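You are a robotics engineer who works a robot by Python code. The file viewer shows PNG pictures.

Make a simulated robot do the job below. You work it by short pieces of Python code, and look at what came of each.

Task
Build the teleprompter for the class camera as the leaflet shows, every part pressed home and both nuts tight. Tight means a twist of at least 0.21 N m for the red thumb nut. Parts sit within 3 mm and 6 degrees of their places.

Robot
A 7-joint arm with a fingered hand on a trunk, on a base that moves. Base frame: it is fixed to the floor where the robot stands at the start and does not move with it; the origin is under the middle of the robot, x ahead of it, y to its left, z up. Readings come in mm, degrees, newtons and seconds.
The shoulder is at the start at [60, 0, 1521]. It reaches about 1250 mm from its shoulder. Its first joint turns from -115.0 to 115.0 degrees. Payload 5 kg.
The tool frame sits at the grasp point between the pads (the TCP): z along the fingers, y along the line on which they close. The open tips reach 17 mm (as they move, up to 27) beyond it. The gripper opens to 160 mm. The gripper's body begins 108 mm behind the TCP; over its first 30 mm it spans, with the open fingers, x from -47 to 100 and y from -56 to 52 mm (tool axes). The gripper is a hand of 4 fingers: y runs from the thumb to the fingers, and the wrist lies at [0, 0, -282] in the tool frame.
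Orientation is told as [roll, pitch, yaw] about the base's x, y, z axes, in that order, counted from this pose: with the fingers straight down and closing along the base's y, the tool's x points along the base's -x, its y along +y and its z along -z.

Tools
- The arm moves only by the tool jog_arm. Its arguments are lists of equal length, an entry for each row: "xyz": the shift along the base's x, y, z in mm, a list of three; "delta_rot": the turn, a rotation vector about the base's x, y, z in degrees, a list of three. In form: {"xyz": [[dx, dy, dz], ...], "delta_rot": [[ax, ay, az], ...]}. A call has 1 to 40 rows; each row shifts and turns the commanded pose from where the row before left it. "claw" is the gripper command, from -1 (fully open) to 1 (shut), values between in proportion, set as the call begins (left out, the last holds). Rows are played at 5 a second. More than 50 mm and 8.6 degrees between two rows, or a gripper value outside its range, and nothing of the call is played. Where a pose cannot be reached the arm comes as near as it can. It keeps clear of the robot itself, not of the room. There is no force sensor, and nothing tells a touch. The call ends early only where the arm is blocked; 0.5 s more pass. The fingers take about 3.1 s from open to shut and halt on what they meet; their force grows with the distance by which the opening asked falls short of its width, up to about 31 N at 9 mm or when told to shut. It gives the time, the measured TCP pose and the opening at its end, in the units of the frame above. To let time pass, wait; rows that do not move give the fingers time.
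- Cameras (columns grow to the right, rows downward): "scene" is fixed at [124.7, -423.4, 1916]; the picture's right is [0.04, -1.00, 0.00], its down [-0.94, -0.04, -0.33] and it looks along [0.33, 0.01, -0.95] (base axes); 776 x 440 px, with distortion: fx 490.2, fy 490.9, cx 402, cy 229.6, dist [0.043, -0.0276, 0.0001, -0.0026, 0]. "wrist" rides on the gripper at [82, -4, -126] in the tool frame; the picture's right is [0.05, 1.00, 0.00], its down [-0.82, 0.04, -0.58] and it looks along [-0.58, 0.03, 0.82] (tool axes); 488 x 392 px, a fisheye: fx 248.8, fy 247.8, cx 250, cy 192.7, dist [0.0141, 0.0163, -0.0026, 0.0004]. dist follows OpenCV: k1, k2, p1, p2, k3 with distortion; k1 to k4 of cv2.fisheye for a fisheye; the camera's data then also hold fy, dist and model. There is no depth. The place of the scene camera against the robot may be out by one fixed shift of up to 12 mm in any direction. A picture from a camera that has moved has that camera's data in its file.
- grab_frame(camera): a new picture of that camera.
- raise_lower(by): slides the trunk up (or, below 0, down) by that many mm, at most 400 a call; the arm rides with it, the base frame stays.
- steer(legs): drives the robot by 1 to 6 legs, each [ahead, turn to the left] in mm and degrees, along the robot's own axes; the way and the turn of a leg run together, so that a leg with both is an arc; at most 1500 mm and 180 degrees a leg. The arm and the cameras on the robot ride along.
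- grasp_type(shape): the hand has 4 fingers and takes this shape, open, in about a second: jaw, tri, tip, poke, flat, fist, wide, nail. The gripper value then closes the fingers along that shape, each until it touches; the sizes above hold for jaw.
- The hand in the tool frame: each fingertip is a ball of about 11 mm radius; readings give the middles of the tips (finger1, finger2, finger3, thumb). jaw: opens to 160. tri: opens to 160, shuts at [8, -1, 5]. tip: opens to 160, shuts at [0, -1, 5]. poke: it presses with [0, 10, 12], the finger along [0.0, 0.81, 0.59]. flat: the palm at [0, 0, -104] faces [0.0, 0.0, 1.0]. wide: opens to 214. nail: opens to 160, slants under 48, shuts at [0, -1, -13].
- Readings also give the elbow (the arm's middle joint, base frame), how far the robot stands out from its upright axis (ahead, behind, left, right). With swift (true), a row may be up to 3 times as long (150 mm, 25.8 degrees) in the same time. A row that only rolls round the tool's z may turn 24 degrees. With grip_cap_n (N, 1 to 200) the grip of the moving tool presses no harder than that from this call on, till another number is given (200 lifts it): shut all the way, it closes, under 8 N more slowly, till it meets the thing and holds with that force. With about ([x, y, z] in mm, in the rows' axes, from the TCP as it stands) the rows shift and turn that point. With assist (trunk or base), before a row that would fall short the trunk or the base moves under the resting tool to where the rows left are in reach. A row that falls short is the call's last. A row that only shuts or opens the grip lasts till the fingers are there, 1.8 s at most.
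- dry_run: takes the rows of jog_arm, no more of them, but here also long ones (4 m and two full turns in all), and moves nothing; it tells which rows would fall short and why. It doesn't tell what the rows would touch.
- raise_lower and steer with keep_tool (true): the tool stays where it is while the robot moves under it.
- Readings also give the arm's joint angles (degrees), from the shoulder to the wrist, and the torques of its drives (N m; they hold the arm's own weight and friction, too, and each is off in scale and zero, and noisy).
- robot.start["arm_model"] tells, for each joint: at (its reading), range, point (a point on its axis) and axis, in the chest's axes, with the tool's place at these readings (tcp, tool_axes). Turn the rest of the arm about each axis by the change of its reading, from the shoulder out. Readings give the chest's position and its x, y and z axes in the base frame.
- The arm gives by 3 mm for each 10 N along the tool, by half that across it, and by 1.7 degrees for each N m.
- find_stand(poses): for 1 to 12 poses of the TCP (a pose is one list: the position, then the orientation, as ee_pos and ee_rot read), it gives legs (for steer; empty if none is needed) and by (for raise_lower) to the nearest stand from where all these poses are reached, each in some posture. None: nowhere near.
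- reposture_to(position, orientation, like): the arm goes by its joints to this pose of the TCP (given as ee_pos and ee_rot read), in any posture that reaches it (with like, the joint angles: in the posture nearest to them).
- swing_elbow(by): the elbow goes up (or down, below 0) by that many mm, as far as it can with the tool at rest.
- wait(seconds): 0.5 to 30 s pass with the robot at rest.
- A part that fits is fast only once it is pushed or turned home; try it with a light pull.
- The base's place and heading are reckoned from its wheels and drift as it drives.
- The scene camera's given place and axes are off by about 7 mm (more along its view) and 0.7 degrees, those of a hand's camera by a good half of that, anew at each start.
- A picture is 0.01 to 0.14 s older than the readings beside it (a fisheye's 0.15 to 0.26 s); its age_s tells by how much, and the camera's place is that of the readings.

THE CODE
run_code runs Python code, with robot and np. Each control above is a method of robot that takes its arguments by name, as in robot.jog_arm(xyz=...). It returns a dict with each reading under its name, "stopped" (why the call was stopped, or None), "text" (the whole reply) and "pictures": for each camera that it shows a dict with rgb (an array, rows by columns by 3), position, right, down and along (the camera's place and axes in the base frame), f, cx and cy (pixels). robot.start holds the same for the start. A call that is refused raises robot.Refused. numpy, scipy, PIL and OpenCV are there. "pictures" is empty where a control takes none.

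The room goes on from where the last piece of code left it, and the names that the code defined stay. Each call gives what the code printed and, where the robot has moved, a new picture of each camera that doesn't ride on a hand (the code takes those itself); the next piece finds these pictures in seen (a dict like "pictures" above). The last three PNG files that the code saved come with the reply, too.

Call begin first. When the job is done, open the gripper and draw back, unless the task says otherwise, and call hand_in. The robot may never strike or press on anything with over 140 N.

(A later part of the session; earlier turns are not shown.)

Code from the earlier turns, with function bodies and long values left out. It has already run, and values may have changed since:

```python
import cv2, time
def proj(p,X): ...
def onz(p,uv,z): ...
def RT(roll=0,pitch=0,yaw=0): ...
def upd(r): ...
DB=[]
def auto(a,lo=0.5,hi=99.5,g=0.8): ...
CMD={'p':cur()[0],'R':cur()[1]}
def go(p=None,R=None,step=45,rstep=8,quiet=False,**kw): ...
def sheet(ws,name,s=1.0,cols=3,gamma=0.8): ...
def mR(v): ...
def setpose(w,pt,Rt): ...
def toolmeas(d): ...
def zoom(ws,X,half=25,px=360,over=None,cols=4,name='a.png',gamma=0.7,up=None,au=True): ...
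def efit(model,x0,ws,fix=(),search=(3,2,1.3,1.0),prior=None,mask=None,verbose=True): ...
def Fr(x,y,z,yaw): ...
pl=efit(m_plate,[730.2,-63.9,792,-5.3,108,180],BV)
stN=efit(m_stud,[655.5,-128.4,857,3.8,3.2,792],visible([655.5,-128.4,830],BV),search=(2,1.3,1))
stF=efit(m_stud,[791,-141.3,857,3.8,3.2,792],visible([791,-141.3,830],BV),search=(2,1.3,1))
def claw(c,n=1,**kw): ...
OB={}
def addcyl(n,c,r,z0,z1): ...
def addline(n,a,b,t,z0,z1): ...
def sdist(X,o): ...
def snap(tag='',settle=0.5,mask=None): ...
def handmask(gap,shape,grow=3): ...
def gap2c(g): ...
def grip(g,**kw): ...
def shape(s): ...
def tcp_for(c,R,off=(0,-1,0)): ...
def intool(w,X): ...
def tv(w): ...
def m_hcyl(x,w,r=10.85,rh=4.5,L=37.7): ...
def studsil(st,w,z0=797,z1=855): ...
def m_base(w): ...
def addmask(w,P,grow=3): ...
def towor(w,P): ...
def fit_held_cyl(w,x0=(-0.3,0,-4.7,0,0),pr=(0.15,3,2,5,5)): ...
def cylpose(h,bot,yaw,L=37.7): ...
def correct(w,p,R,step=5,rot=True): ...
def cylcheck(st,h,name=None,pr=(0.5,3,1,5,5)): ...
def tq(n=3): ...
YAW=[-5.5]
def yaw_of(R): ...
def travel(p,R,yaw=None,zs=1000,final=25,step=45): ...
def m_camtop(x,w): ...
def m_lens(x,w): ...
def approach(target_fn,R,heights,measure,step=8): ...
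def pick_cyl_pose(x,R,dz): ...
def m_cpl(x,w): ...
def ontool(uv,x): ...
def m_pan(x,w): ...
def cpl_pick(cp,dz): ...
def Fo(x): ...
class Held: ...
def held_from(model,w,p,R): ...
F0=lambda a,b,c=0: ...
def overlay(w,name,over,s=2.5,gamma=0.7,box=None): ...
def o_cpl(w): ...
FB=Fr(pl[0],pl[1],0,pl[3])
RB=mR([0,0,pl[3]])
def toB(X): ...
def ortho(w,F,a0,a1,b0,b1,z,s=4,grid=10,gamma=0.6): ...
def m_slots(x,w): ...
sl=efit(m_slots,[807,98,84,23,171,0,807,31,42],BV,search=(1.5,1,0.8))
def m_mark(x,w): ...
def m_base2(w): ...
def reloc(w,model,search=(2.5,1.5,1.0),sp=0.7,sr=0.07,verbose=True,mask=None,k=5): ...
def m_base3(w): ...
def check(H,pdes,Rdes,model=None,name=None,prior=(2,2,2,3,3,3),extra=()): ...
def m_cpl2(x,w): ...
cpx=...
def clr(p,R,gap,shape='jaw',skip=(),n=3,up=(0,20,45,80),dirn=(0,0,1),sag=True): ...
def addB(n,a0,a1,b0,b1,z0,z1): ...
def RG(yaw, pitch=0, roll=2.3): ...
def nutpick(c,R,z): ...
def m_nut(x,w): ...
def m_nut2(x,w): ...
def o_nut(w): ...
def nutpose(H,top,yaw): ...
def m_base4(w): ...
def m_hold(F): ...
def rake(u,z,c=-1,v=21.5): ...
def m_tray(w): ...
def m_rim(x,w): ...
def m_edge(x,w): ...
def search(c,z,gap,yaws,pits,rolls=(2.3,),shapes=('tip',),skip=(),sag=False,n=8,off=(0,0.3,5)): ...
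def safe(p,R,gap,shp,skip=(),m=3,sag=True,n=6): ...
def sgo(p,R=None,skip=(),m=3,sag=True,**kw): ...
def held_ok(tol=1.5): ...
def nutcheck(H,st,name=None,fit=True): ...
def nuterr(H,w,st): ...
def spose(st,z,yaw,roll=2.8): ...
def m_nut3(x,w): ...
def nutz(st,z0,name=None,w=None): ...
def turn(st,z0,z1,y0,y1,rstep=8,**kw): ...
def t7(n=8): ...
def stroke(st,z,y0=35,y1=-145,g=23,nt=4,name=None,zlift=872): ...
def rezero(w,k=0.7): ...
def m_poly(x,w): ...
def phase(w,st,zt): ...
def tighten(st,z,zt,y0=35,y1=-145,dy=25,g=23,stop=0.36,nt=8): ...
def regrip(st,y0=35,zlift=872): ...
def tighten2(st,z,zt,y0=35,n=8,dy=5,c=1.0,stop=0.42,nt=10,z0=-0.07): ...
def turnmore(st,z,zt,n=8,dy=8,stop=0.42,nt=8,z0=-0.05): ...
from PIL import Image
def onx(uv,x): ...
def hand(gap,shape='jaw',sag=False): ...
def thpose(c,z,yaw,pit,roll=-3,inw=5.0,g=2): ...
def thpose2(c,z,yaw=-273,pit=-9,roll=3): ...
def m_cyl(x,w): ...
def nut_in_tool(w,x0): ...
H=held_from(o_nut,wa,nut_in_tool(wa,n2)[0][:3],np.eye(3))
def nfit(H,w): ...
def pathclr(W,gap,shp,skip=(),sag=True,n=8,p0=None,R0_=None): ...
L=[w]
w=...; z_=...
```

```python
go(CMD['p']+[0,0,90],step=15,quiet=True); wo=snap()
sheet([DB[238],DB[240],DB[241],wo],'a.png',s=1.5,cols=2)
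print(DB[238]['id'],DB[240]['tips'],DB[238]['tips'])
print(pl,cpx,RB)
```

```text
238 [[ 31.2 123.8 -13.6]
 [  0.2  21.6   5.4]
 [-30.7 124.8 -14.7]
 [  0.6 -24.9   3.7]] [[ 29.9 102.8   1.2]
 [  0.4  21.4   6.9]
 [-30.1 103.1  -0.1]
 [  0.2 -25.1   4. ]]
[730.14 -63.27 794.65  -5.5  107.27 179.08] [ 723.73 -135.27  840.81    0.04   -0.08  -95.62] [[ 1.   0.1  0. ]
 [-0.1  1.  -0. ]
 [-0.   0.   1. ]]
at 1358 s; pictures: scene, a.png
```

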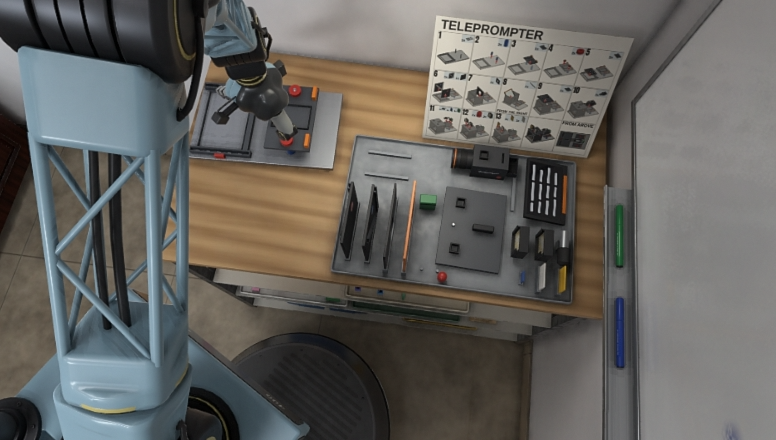

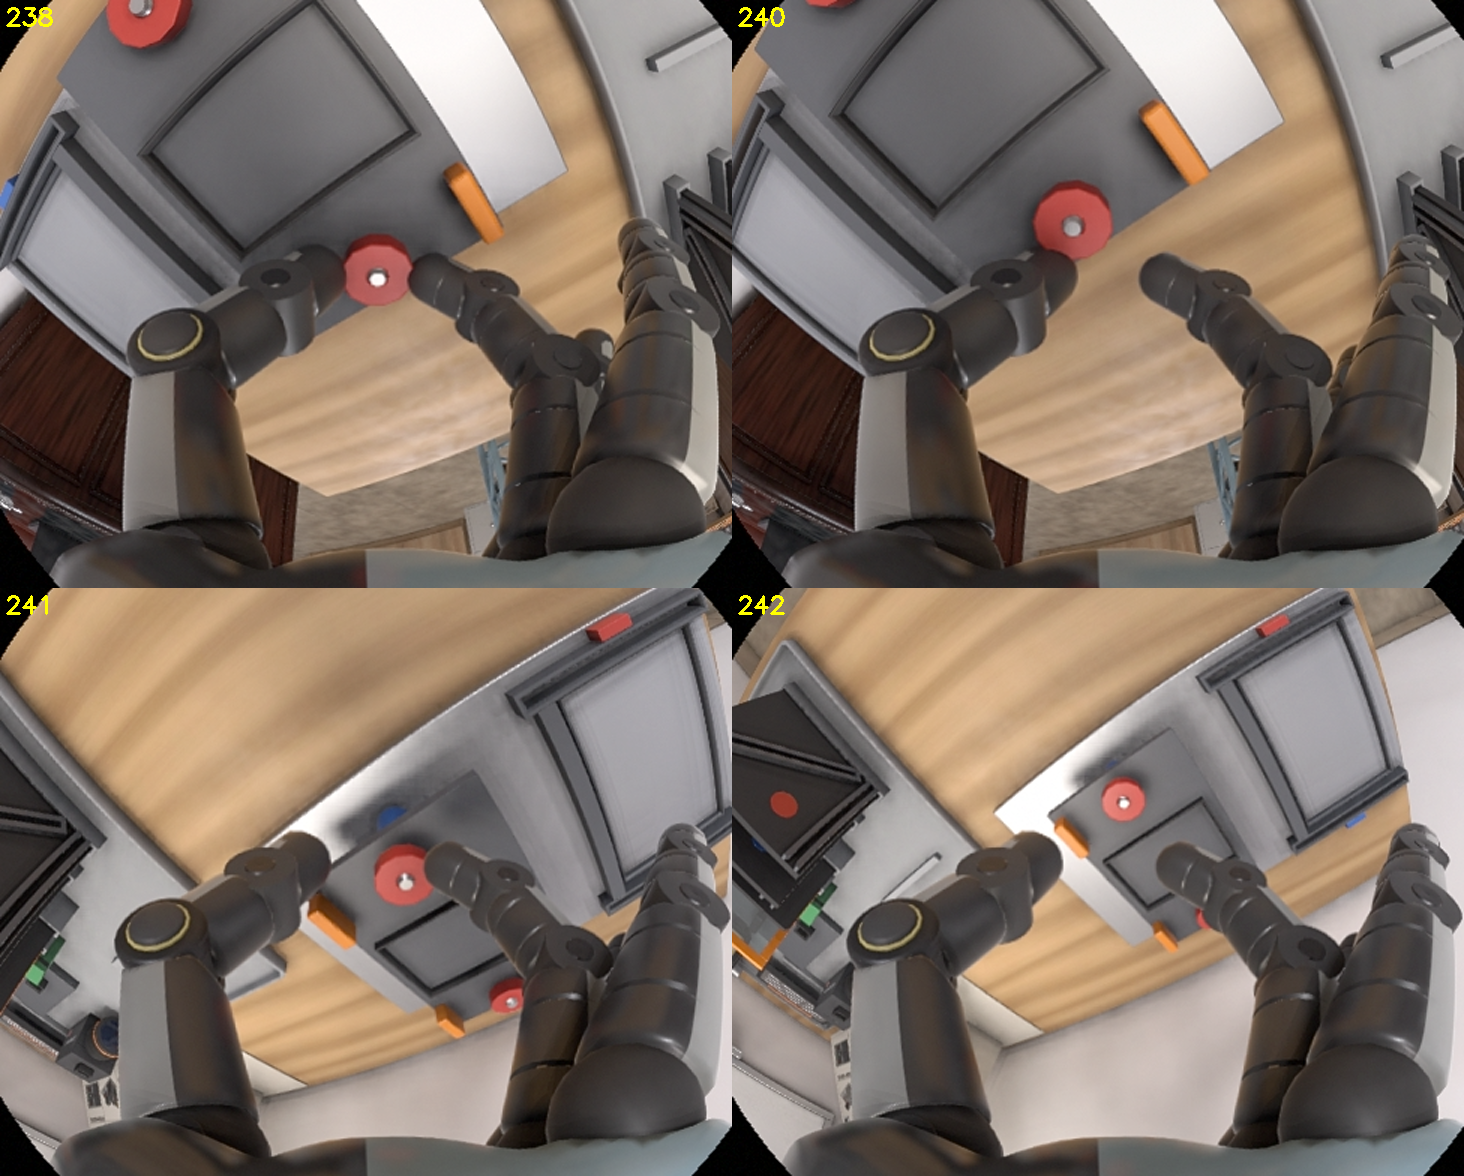

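```python
print(sl if 'sl' in globals() else None)
BASEOB=['base','stN','stF','spF','spN','cplate','pocket','tabF','tabN','slotF','slotN','cross','nutF']
def rebase(dx,dy,dyaw):
    global FB,RB,stN,stF
    c=np.array([pl[0],pl[1],0.]); Q=mR([0,0,dyaw]); d=np.array([dx,dy,0.])
    T=lambda X:c+d+Q@(np.array(X[:3],float)-c)
    stN=np.r_[T(stN),stN[3:]]; stF=np.r_[T(stF),stF[3:]]; cpx[:3]=T(cpx); cpx[5]+=dyaw
    for k in BASEOB:
        if k in OB: o=OB[k]; OB[k]=(T(o[0]),None if o[1] is None else Q@o[1],o[2])
    pl[0]+=dx; pl[1]+=dy; pl[3]+=dyaw; RB=mR([0,0,pl[3]]); FB=Fr(pl[0],pl[1],0,pl[3])
def moved(model):
    def m(x,w):
        c=np.array([pl[0],pl[1],0.]); Q=mR([0,0,x[2]]); d=np.array([x[0],x[1],0.])
        w2=dict(w); w2['position']=c+Q.T@(w['position']-c-d)
        return [((P-c)@Q.T+c+d,T@Q.T) for P,T in model(w2)]
    return m
claw(gap2c(80),2); upd(robot.wait(seconds=0.6))
travel([690,-100,990],RT(0,0,-6),yaw=-6,zs=960); wp=snap()
travel([760,-100,990],RT(0,0,-96),yaw=-96,zs=960); wq=snap()
sheet([wp,wq],'a.png',s=1.6,cols=2)
def pix(w,u,v,z): return onz(w,np.array([[u,v]],float),z)[0]
print('nutN',pix(wo,(1124-732)/1.5,(800-588)/1.5,856))
```

```text
[807.99  98.49  84.02  23.2  172.     0.2  805.11  30.49  42.43]
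t 1362.1 pos [690.0, -99.8, 989.6] rot [-0.2, -0.1, -4.9] gap 79.1 stop None q [-16.3, 43.5, 26.8, 104.9, -29.9, 38.7, -59.6] elb [393.6, -217.2, 1607.6]
t 1365.7 pos [759.4, -98.9, 992.4] rot [-0.3, 0.3, -94.9] gap 79.1 stop None q [-32.3, 45.8, 5.6, 93.0, -5.5, 41.7, 10.3] elb [424.6, -131.6, 1591.1]
nutN 679.6785335448468
at 1366 s; pictures: scene, a.png
```

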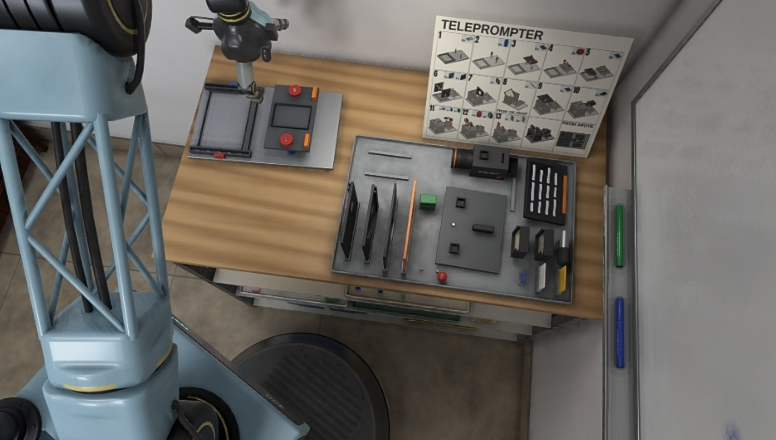

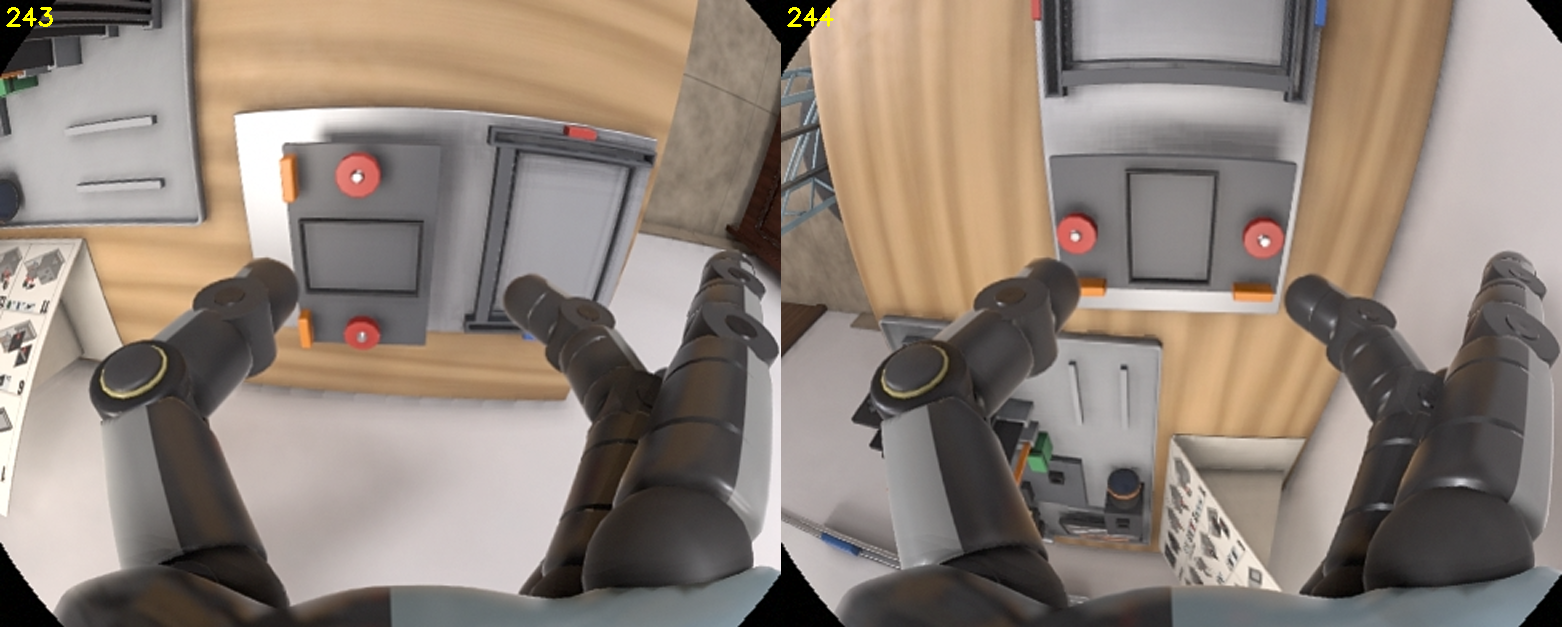

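```python
def pix(w,u,v,z): return np.array(onz(w,np.array([[u,v]],float),z)).reshape(-1)[:3]
a_=pix(wp,358/1.6,176/1.6,857); b_=pix(wq,(1264-781)/1.6,239/1.6,857); a2=pix(wq,(1075-781)/1.6,235/1.6,857); print(a_,a2,b_)
a_=(a_+a2)/2
dyaw=np.degrees(np.arctan2(*(b_-a_)[1::-1])-np.arctan2(*(stF-stN)[1::-1])); c=np.array([pl[0],pl[1],0]); d=a_-(c+mR([0,0,dyaw])@(stN[:3]-c)); print(d,dyaw)
def m_all(w): return m_base4(w)+m_slots(sl,w)
x=efit(moved(m_all),[d[0],d[1],dyaw],[wo,wp,wq],search=(4,3,2,1.2,1))
for w in (wo,wp,wq): efit(moved(m_all),x,[w],search=(2,1.2,1))
overlay(wp,'a.png',[l[0] for l in moved(m_all)(x,wp)])
```

```text
[ 680.37 -128.05  857.  ] [ 680.5  -128.78  857.  ] [ 815.86 -135.68  857.  ]
[22.04  3.22 -0.28] 2.5188706205350284
[22.27  2.45  2.12] mad 0.25 n 781 sd [0.04 0.05 0.02]
[22.28  2.2   2.11] mad 0.24 n 269 sd [0.05 0.08 0.03]
[22.61  2.35  2.14] mad 0.25 n 252 sd [0.07 0.1  0.04]
[22.07  2.82  2.25] mad 0.25 n 274 sd [0.06 0.08 0.04]
at 1366 s; pictures: a.png
```

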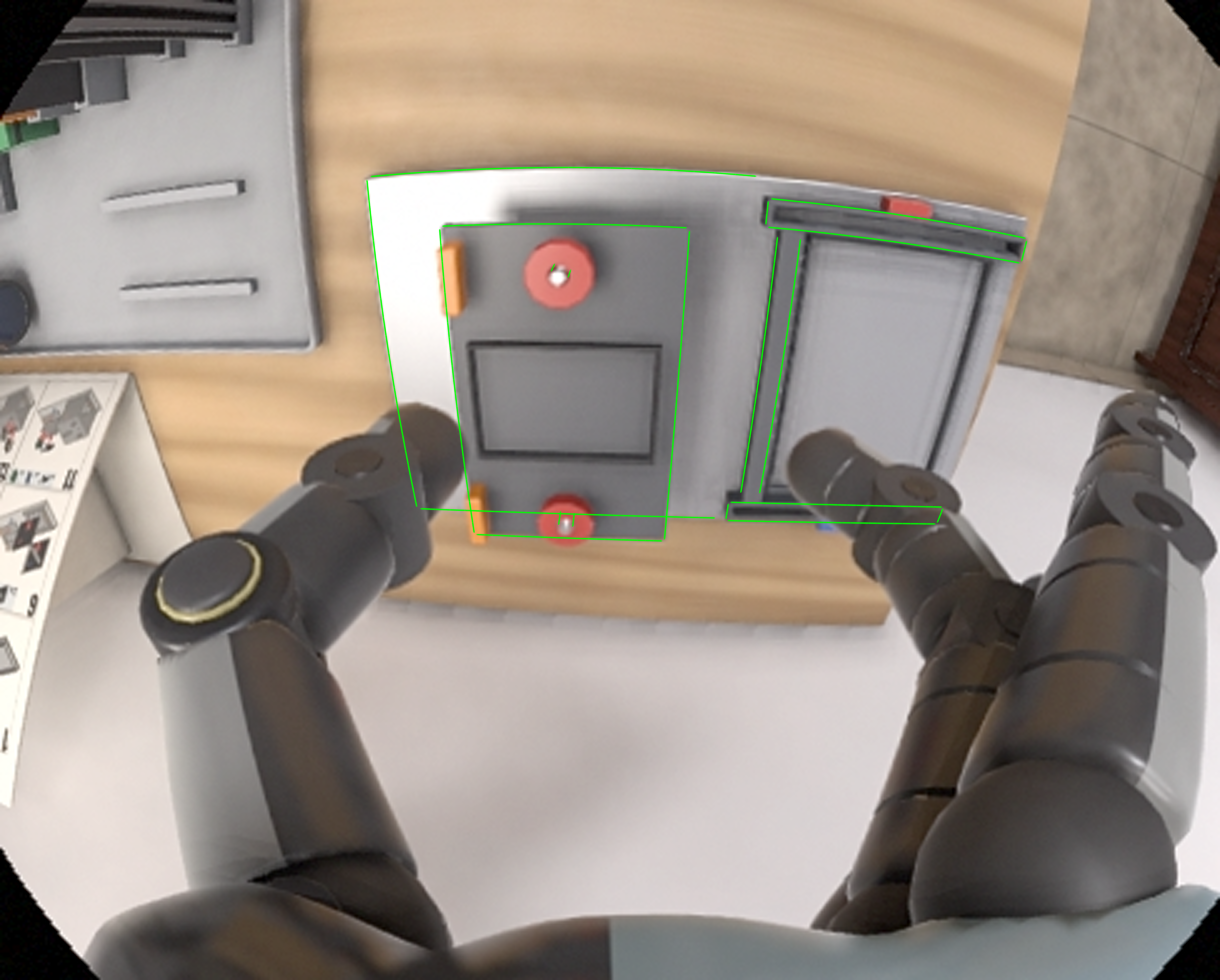

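```python
rebase(*x); print(pl,stN,stF); PL0=np.array([730.14,-63.27,-5.5])
def refit(w,model=None,apply=0.6,mask=None):
    """shift of the base seen in w, pose taken from the readings"""
    p,R=toolmeas(w); setpose(w,p,R)
    x=efit(moved(model or m_all),[0,0,0],[w],search=(4,2.5,1.5,1),verbose=False)
    print('base shift',x,end=' ')
    if np.hypot(x[0],x[1])>1.6 or abs(x[2])>0.45: rebase(*x); print('REBASED',end=' ')
    return x
claw(gap2c(38),2); upd(robot.wait(seconds=0.6))
p,R=spose(stN,872,35); travel(p,R,yaw=35,zs=930,final=15); w=snap(); refit(w); z_,w=nutz(stN,856,'a.png',w); rezero(w)
```

```text
[752.41 -60.82 794.65  -3.39 107.27 179.08] [ 680.2  -128.68  857.28    3.82    2.62  795.39] [ 816.07 -136.92  858.51    3.8     2.84  795.87]
t 1373.9 pos [680.1, -128.9, 875.8] rot [2.8, -0.1, 36.2] gap 38.6 stop None q [-9.0, 56.2, 31.8, 103.8, -44.8, 35.0, -93.2] elb [438.7, -288.6, 1519.4]
base shift [-0.48 -0.44  0.08] nut top 855.56 r 14.57 true-cmd [-0.09  1.58  0.66]
at 1374 s; pictures: scene, a.png
```

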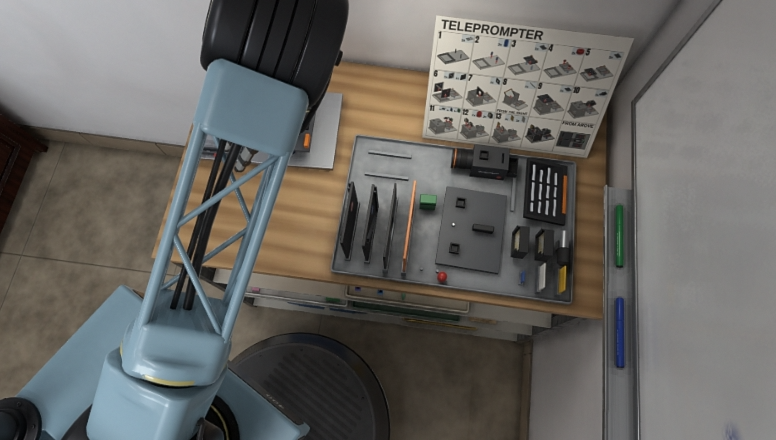

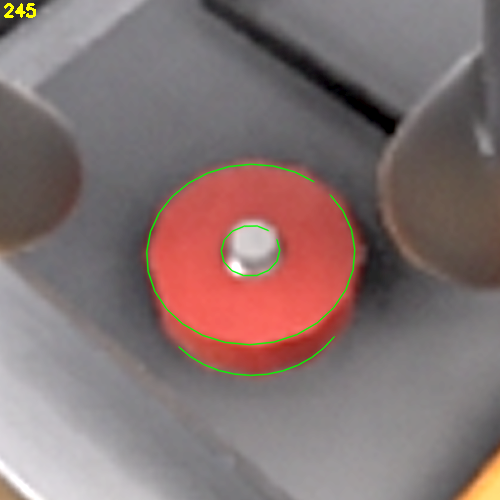

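```python
print('free',t7(8))
def short(st,z,g=22.5,nt=8):
    wB=stroke(st,z,35,-50,g=g,nt=nt); w=snap(); refit(w); z_,w=nutz(st,855.3,None,w); rezero(w,0.5); print('phase',phase(w,st,855)); return wB,w
L=[]
for k in range(2): L+=short(stN,855.8)
zoom(L,[*stN[:2],855],40,330,cols=4)
```

```text
free (np.float64(0.0050000000000000044), np.float64(0.05338539126015655))
gap 27.3 26.1 t7 -0.11+-0.03 true-cmd [ 1.24 -0.91  1.52] tips [ -0.3  20.8   4.9  -0.3 -25.    3.4]
base shift [-0.23 -0.37 -0.04] nut top 855.92 r 14.72 true-cmd [0.41 0.44 0.75]
phase (np.float64(22.37673435666517), np.float64(0.18205199785451864))
gap 25.2 25.6 t7 0.04+-0.04 true-cmd [ 0.05 -2.07  0.49] tips [  0.1  22.4   5.2   0.2 -24.6   4.4]
base shift [-0.69 -0.1   0.01] nut top 855.39 r 14.67 true-cmd [ 0.23 -0.01  0.78]
phase (np.float64(29.467566788987952), np.float64(0.14824217000375833))
at 1415 s; pictures: scene, a.png
```

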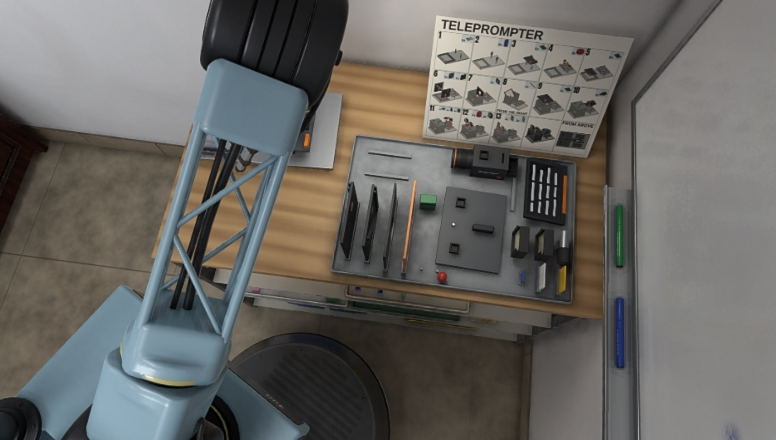

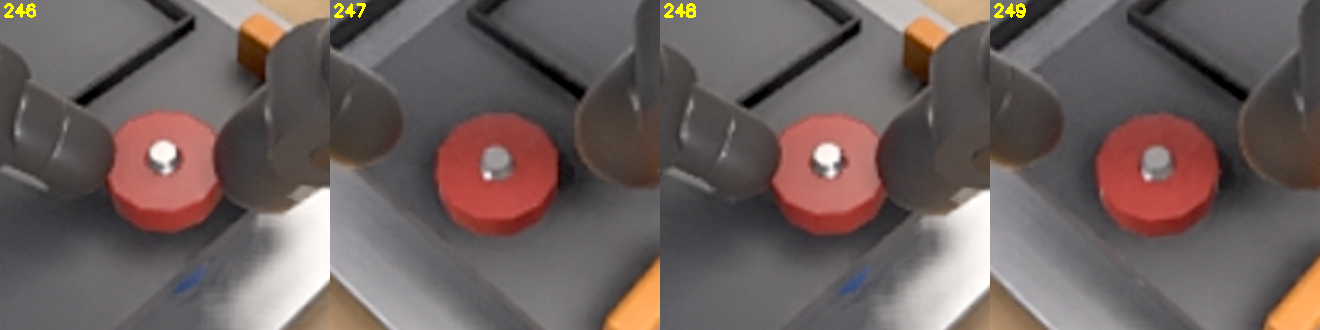

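```python
L=[]
for k in range(2): L+=short(stN,855.8)
zoom(L,[*stN[:2],855],40,330,cols=4)
```

```text
gap 24.8 24.3 t7 -0.02+-0.03 true-cmd [-0.02 -2.05  1.9 ] tips [  0.7  21.7   6.6   0.3 -24.5   3.5]
base shift [ 0.39 -0.78 -0.13] nut top 855.44 r 14.72 true-cmd [-0.13 -0.16  0.91]
phase (np.float64(22.865644385281595), np.float64(0.16328470877919438))
gap 25.6 25.0 t7 0.10+-0.05 true-cmd [-1.58  0.89  2.6 ] tips [  0.5  20.4   6.5   0.4 -23.8   2.6]
base shift [ 0.06 -0.79  0.08] nut top 855.39 r 14.71 true-cmd [0.05 0.28 0.79]
phase (np.float64(23.47579274081475), np.float64(0.20322616954097994))
at 1451 s; pictures: scene, a.png
```

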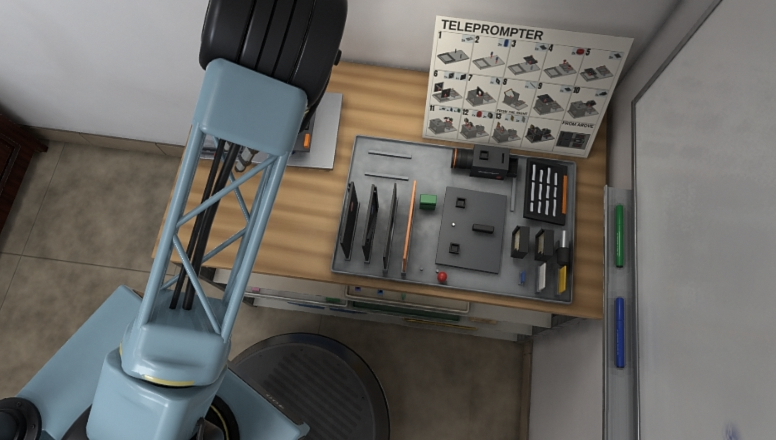

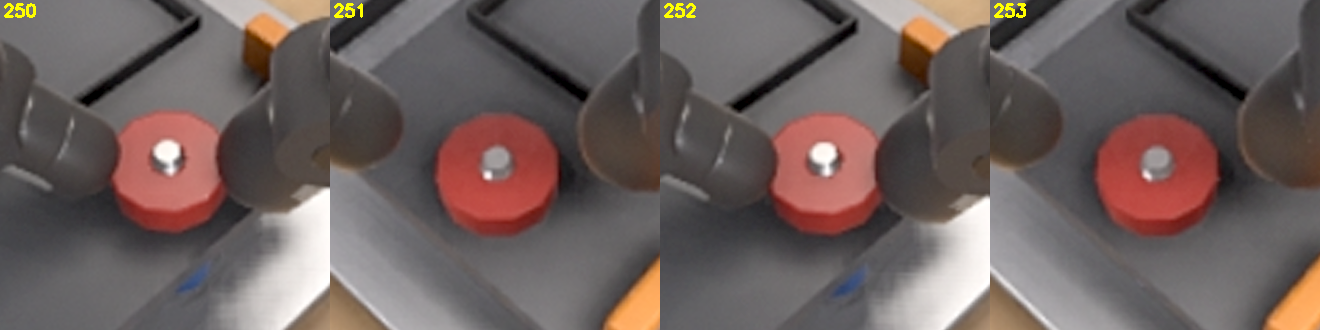

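```python
L=tighten2(stN,855.3,854.8,y0=35,n=7,dy=8,stop=0.38,nt=10,z0=-0.06)
refit(L[-1])
zoom(L,[*stN[:2],855],35,300,cols=4)
```

```text
start gap 25.5 t7 -0.12+-0.03 phase 22.2 amp 0.20 [-0.85 -0.21 -0.55] [ 29.8  95.1   5.3   0.5  21.5   6.6 -30.3  94.2   4.2  -0.3 -24.9   2.5]
yaw 27 gap 24.4 t7 -0.10+-0.03 phase 21.6 amp 0.18 [ 29.8  95.1   5.3   0.5  21.5   6.6  -0.4 -23.7   2.9]
yaw 19 gap 19.8 t7 -0.18+-0.02 phase 26.6 amp 0.17 [ 30.1  96.2   3.9   0.9  13.7   4.5  -0.3 -16.   -0.2]
yaw 11 gap 19.9 t7 0.12+-0.04 phase 19.6 amp 0.22 [ 30.1  94.5   4.8   0.9  13.7   4.5  -0.3 -16.   -0.2]
yaw 3 gap 19.8 t7 0.17+-0.02 phase 12.2 amp 0.18 [ 30.1  94.5   4.8   0.9  13.7   4.5  -0.3 -16.   -0.2]
yaw -5 gap 20.1 t7 0.13+-0.04 phase 2.7 amp 0.17 [ 30.1  94.5   4.8   0.9  13.7   4.5  -0.3 -16.   -0.2]
yaw -13 gap 20.1 t7 0.24+-0.05 phase 25.2 amp 0.13 [ 30.1  94.5   4.8   0.9  13.7   4.5  -0.3 -16.   -0.2]
yaw -21 gap 19.7 t7 0.28+-0.03 phase 21.5 amp 0.13 [ 30.1  94.5   4.8   0.9  13.7   4.5  -0.3 -16.   -0.2]
base shift [-0.06 -0.48 -0.02]
at 1510 s; pictures: scene, a.png
```

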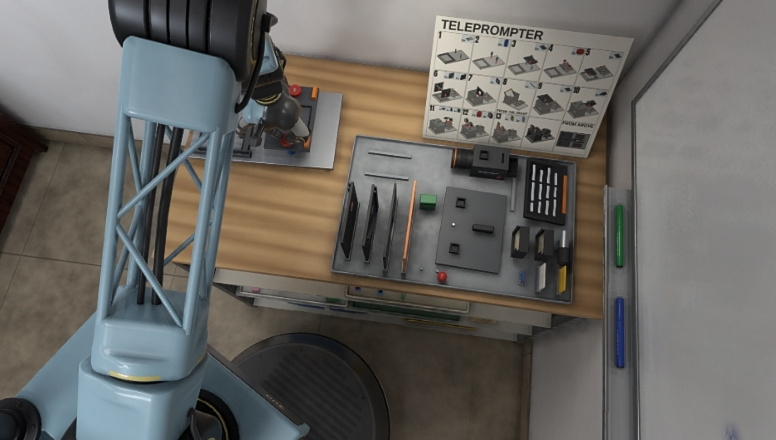

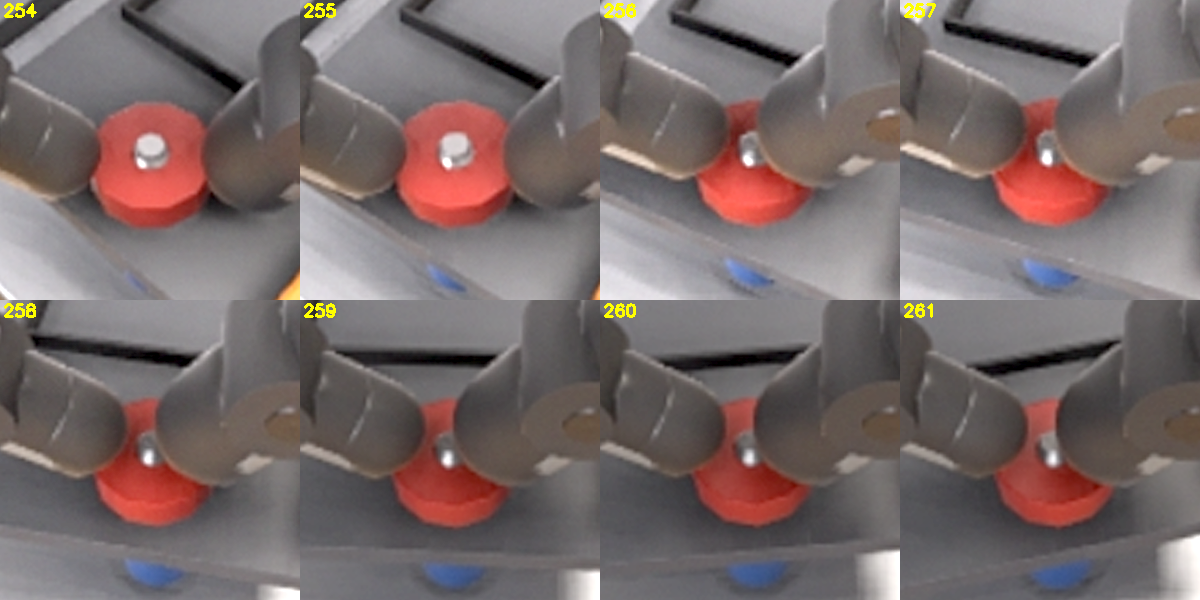

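```python
L=turnmore(stN,855.3,854.8,n=2,dy=6,stop=0.45,nt=14,z0=-0.06)
claw(gap2c(36),3); upd(robot.wait(seconds=0.8)); go(*spose(stN,874,YAW[0]),step=4,quiet=True)
turn(stN,874,874,YAW[0],YAW[0]-8,2); print('free t7 after cw turn',t7(16))
w=snap(); refit(w); print(phase(w,stN,854.8)); z_,w=nutz(stN,855,None,w); L.append(w)
zoom(L,[*stN[:2],855],35,400,cols=3)
```

```text
yaw -27 gap 19.7 t7 0.28+-0.02 phase 15.9 amp 0.20 meas yaw -24.9 [  0.9  13.7   4.5  -0.3 -16.   -0.2]
yaw -33 gap 19.7 t7 0.29+-0.03 phase 4.0 amp 0.14 meas yaw -30.7 [  0.9  13.7   4.5  -0.3 -16.   -0.2]
free t7 after cw turn (np.float64(-0.10375000000000001), np.float64(0.03484199827435275))
base shift [ 0.36  0.22 -0.11] (np.float64(8.2668669922515), np.float64(0.05430502716399776))
nut top 855.71 r 14.29 true-cmd [-0.11 -0.8   0.36]
at 1541 s; pictures: scene, a.png
```

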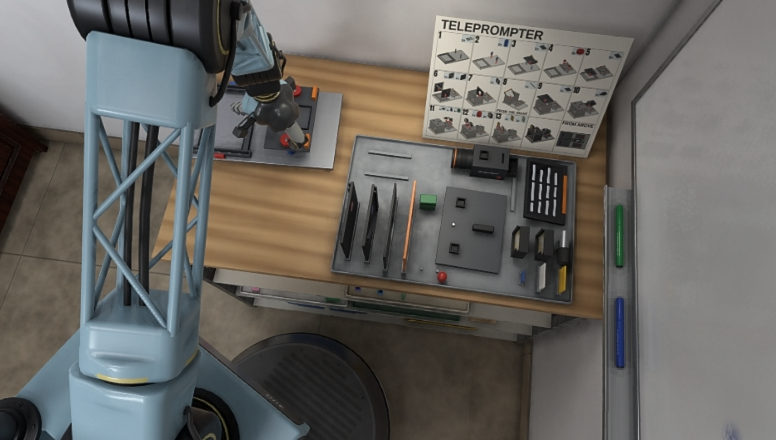

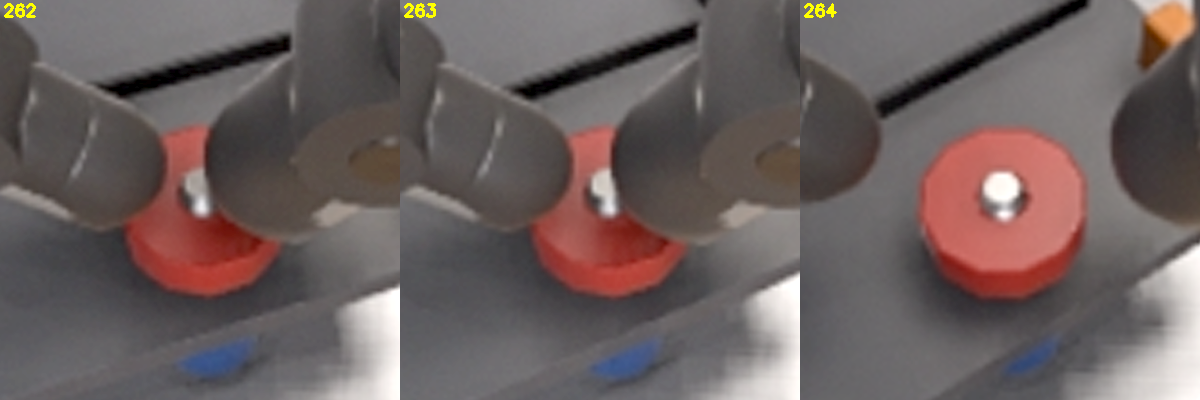

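```python
go(CMD['p']+[0,0,100],step=25,quiet=True); addcyl('nutN',stN[:2],14.7,841,855); BASEOB.append('nutN')
import os,glob
print(os.getcwd(),sorted(glob.glob('*.png')))
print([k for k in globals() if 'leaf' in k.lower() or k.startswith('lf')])
print(OB['leaflet'])
for d in DB[:46]: print(d['id'],np.round(d['position']),np.round(d['along'],2))
```

```text
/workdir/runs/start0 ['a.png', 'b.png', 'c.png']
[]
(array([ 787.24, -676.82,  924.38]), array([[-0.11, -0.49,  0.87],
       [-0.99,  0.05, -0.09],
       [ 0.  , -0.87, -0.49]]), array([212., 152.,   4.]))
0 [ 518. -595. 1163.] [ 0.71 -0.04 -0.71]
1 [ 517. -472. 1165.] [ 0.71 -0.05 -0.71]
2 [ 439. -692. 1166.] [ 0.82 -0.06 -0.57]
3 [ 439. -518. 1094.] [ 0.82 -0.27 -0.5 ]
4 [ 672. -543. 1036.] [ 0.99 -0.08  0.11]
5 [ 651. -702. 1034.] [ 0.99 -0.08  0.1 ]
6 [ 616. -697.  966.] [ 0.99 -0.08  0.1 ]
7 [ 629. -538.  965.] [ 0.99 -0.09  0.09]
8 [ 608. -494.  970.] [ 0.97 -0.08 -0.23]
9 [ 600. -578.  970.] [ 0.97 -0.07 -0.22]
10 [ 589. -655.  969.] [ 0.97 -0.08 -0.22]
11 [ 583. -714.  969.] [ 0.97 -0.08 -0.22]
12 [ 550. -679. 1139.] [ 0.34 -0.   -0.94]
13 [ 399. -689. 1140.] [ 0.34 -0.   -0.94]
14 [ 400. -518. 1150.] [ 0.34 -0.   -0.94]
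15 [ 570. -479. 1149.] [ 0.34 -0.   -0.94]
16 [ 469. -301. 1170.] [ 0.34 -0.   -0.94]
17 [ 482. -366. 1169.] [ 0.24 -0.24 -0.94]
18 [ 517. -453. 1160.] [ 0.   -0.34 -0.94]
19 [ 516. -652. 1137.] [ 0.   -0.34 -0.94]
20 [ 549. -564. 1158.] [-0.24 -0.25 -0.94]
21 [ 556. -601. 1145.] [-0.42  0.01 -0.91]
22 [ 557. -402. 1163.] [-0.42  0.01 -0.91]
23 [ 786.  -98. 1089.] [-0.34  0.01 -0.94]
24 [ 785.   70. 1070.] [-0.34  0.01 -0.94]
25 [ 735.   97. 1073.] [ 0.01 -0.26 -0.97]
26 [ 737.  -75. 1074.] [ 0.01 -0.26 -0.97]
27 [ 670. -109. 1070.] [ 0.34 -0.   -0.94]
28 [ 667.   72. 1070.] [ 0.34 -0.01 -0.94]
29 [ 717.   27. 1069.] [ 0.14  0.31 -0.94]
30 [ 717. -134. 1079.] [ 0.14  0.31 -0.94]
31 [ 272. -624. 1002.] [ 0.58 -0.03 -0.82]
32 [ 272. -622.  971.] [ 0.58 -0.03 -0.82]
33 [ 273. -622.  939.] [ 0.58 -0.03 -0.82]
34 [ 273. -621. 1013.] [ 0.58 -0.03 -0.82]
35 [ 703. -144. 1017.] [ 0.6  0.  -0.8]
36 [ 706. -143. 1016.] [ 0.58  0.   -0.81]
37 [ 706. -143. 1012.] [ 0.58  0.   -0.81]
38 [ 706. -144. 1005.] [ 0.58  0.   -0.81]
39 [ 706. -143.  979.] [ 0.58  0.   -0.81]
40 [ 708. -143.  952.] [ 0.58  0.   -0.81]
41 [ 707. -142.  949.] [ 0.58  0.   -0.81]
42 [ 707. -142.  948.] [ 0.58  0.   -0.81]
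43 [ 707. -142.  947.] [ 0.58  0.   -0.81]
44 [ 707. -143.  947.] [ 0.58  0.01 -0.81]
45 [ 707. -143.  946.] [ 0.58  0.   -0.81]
at 1542 s; pictures: scene
```

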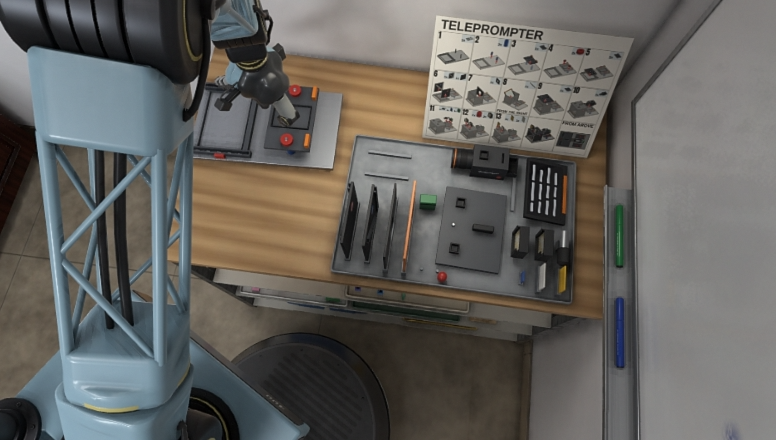

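```python
lc,lR,lh=OB['leaflet']
def leaf(w,u0,u1,v0,v1,s=4):
    U,V=np.meshgrid(np.arange(u0,u1,1/s),np.arange(v0,v1,1/s)); X=lc+U[...,None]*lR[:,0]+V[...,None]*lR[:,1]
    uv=proj(w,X.reshape(-1,3)).reshape(U.shape+(2,)).astype(np.float32)
    return auto(cv2.remap(w['rgb'],uv[...,0],uv[...,1],cv2.INTER_CUBIC),g=0.9)
Image.fromarray(np.hstack([leaf(DB[4],-212,0,-115,40,4),leaf(DB[5],0,212,-115,40,4)])).save('a.png')
Image.fromarray(np.hstack([leaf(DB[7],-212,0,-30,150,4),leaf(DB[6],0,212,-30,150,4)])).save('b.png')
```

```text
at 1542 s; pictures: a.png, b.png
```

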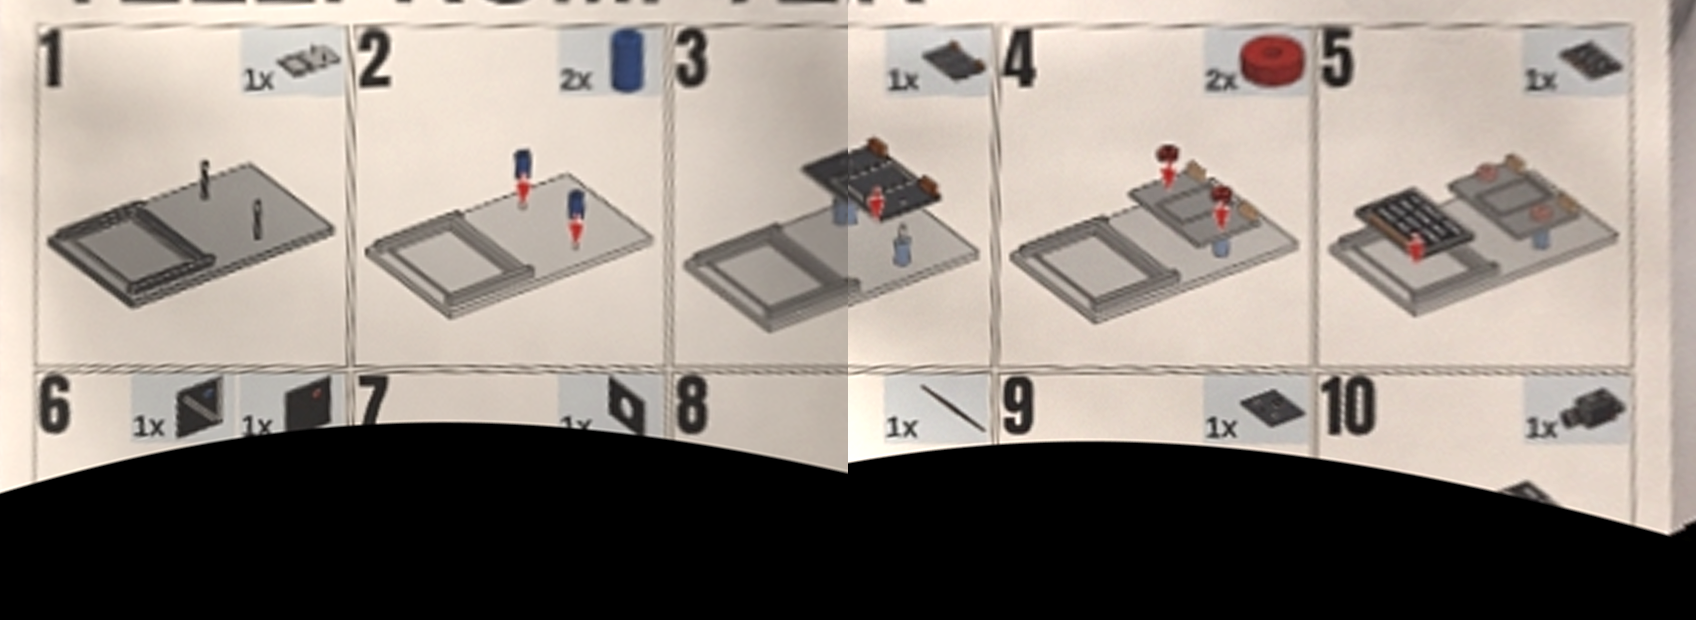

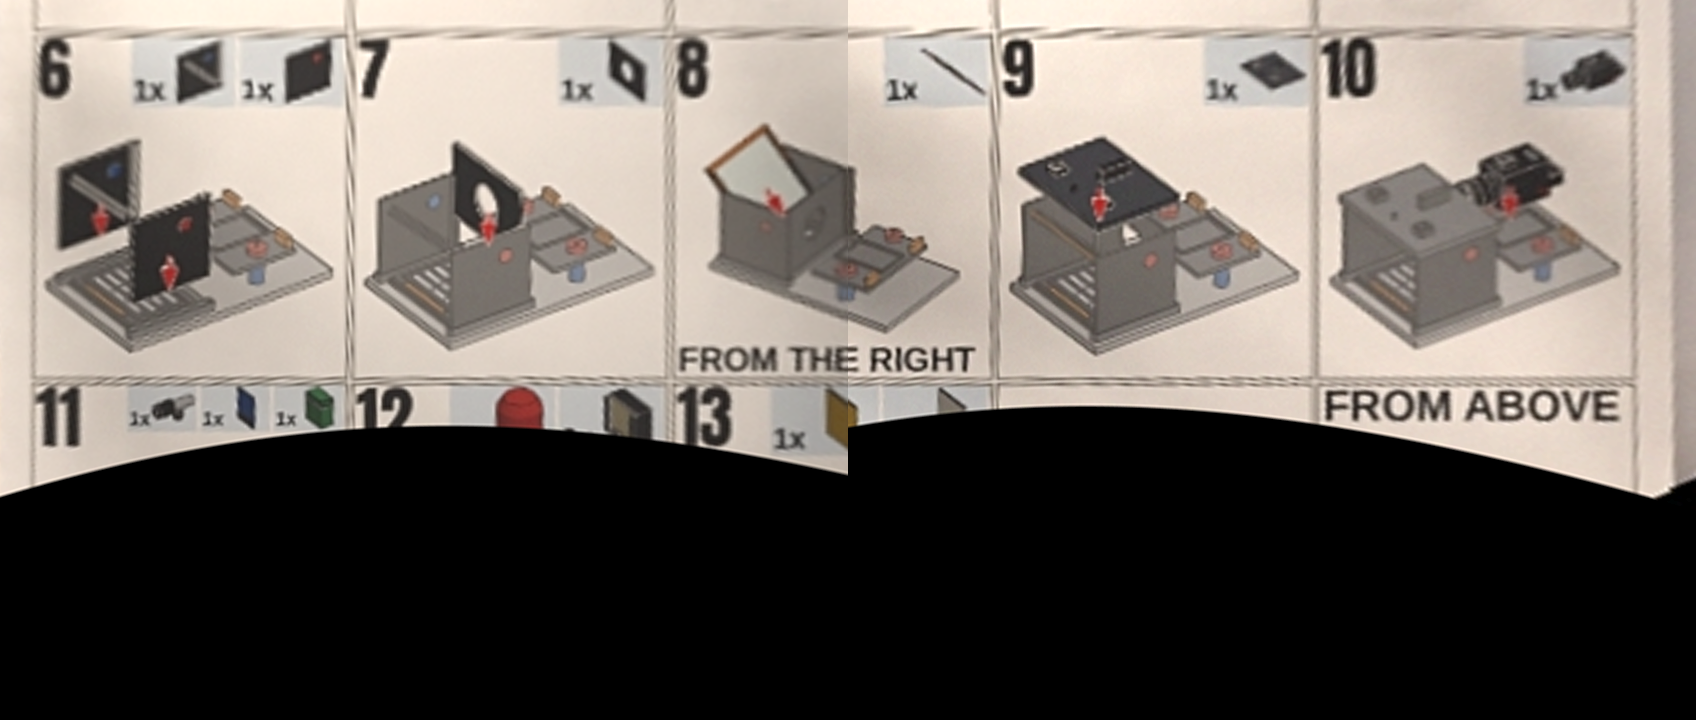

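```python
shape('jaw'); claw(-1); 
WS=[]
for (a,b,z,yaw,pit) in [(10,105,900,-3.4,0),(0,110,900,-93.4,0),(-10,105,900,-183.4,0),(0,100,900,-273.4,0)]:
    R=RG(yaw,pit,0); p=FB(a,b,z)-R@[-30,0,0]; p[2]=z
    print(clr(p,R,160,'jaw',sag=False)); travel(p,R,yaw=yaw,zs=930); w=snap(); reloc(w,m_all); WS.append(w)
sheet(WS,'a.png',s=1.6,cols=2)
```

```text
[(50.4, 'cplate'), (50.9, 'pocket'), (78.7, 'cross')]
t 1545.5 pos [737.3, 45.7, 901.1] rot [-0.3, 0.3, -2.1] gap 159.7 stop None q [-32.3, 55.7, 22.8, 92.4, -31.0, 38.8, -52.1] elb [471.5, -122.7, 1520.6]
reloc [-0.84  1.3  -0.21 -0.01  0.01  0.01] mad 0.22 n 276 true-cmd [-0.39 -0.02  1.02] [-0.18  0.31  1.3 ]
[(74.0, 'slotF'), (75.0, 'slotN'), (88.0, 'base')]
t 1550.3 pos [761.3, 78.0, 900.8] rot [-0.4, 0.2, -92.1] gap 159.7 stop None q [-47.6, 55.4, 3.4, 87.1, -3.8, 37.9, 19.7] elb [461.7, -19.4, 1519.7]
reloc [-0.94  0.26 -0.19 -0.    0.    0.  ] mad 0.17 n 254 true-cmd [-0.8  -0.5   0.79] [0.33 0.27 1.29]
[(50.7, 'cplate'), (51.8, 'pocket'), (72.7, 'nutF')]
t 1555.1 pos [777.6, 41.9, 900.9] rot [-0.3, -0.1, 177.9] gap 159.7 stop None q [-57.7, 57.2, -16.5, 85.8, 22.3, 40.3, 88.4] elb [448.9, 43.1, 1509.5]
reloc [-0.12  1.32 -0.71 -0.   -0.01 -0.01] mad 0.20 n 235 true-cmd [-1.44  1.48  0.55] [0.31 0.   1.3 ]
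[(66.9, 'cplate'), (74.0, 'slotN'), (75.0, 'slotF')]
t 1559.7 pos [755.2, 8.4, 900.2] rot [-0.2, 0.2, 87.6] gap 159.7 stop None q [-68.7, 60.1, -35.5, 91.2, 46.0, 44.0, 159.8] elb [424.9, 115.2, 1489.4]
reloc [ 0.68  0.47  0.51 -0.   -0.   -0.01] mad 0.20 n 177 true-cmd [-0.26  2.12 -0.04] [-0.2  -0.25  1.05]
at 1560 s; pictures: scene, a.png
```

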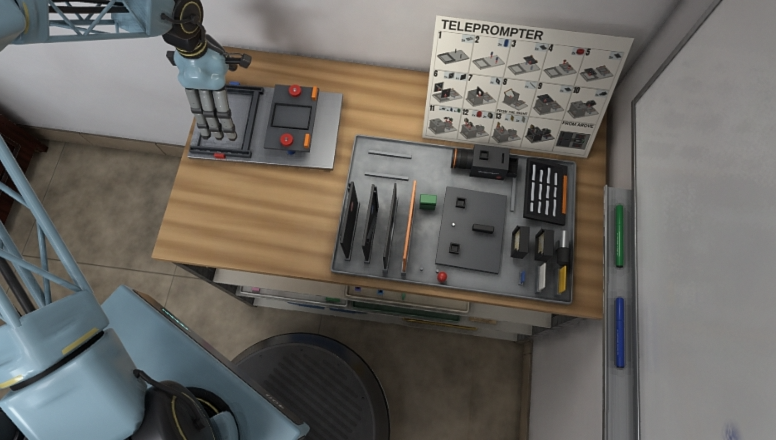

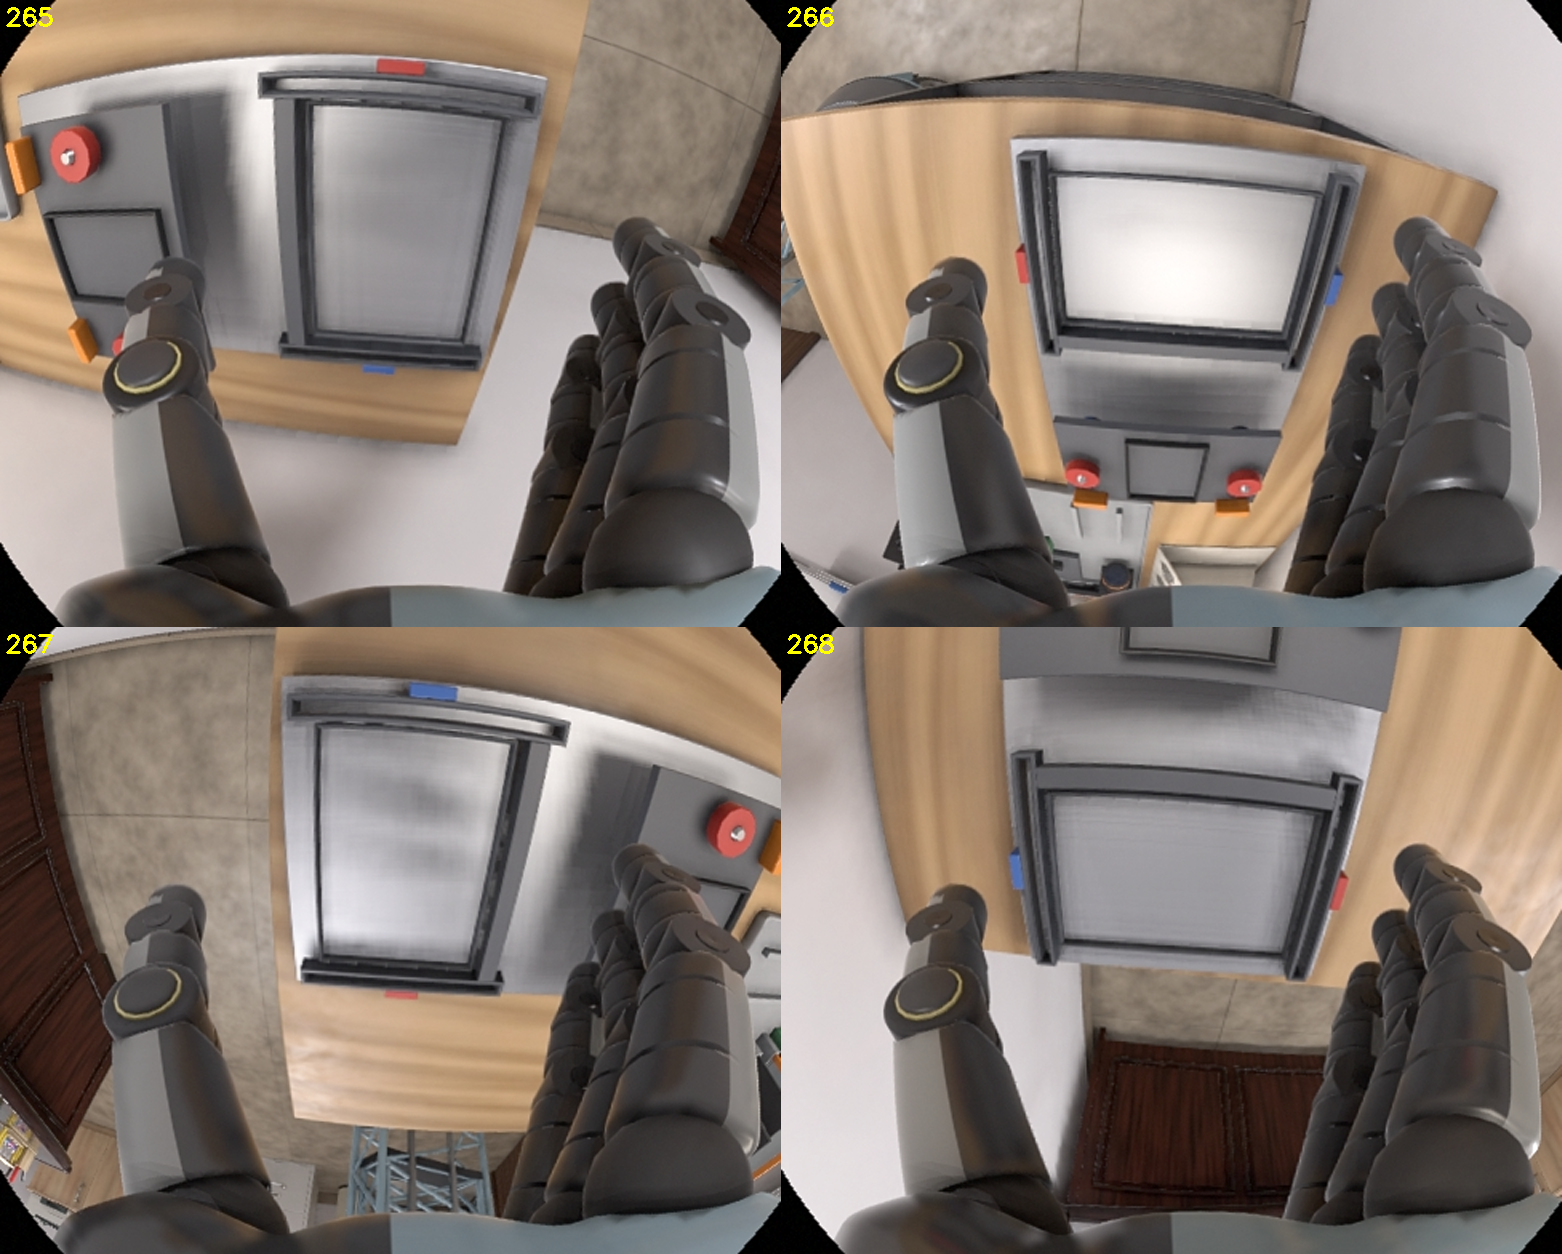

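```python
ims=[ortho(w,FB,-110,110,15,182,795,s=4.2) for w in WS]
Image.fromarray(np.hstack(ims[:2])).save('a.png'); Image.fromarray(np.hstack(ims[2:])).save('b.png')
```

```text
at 1560 s; pictures: a.png, b.png
```

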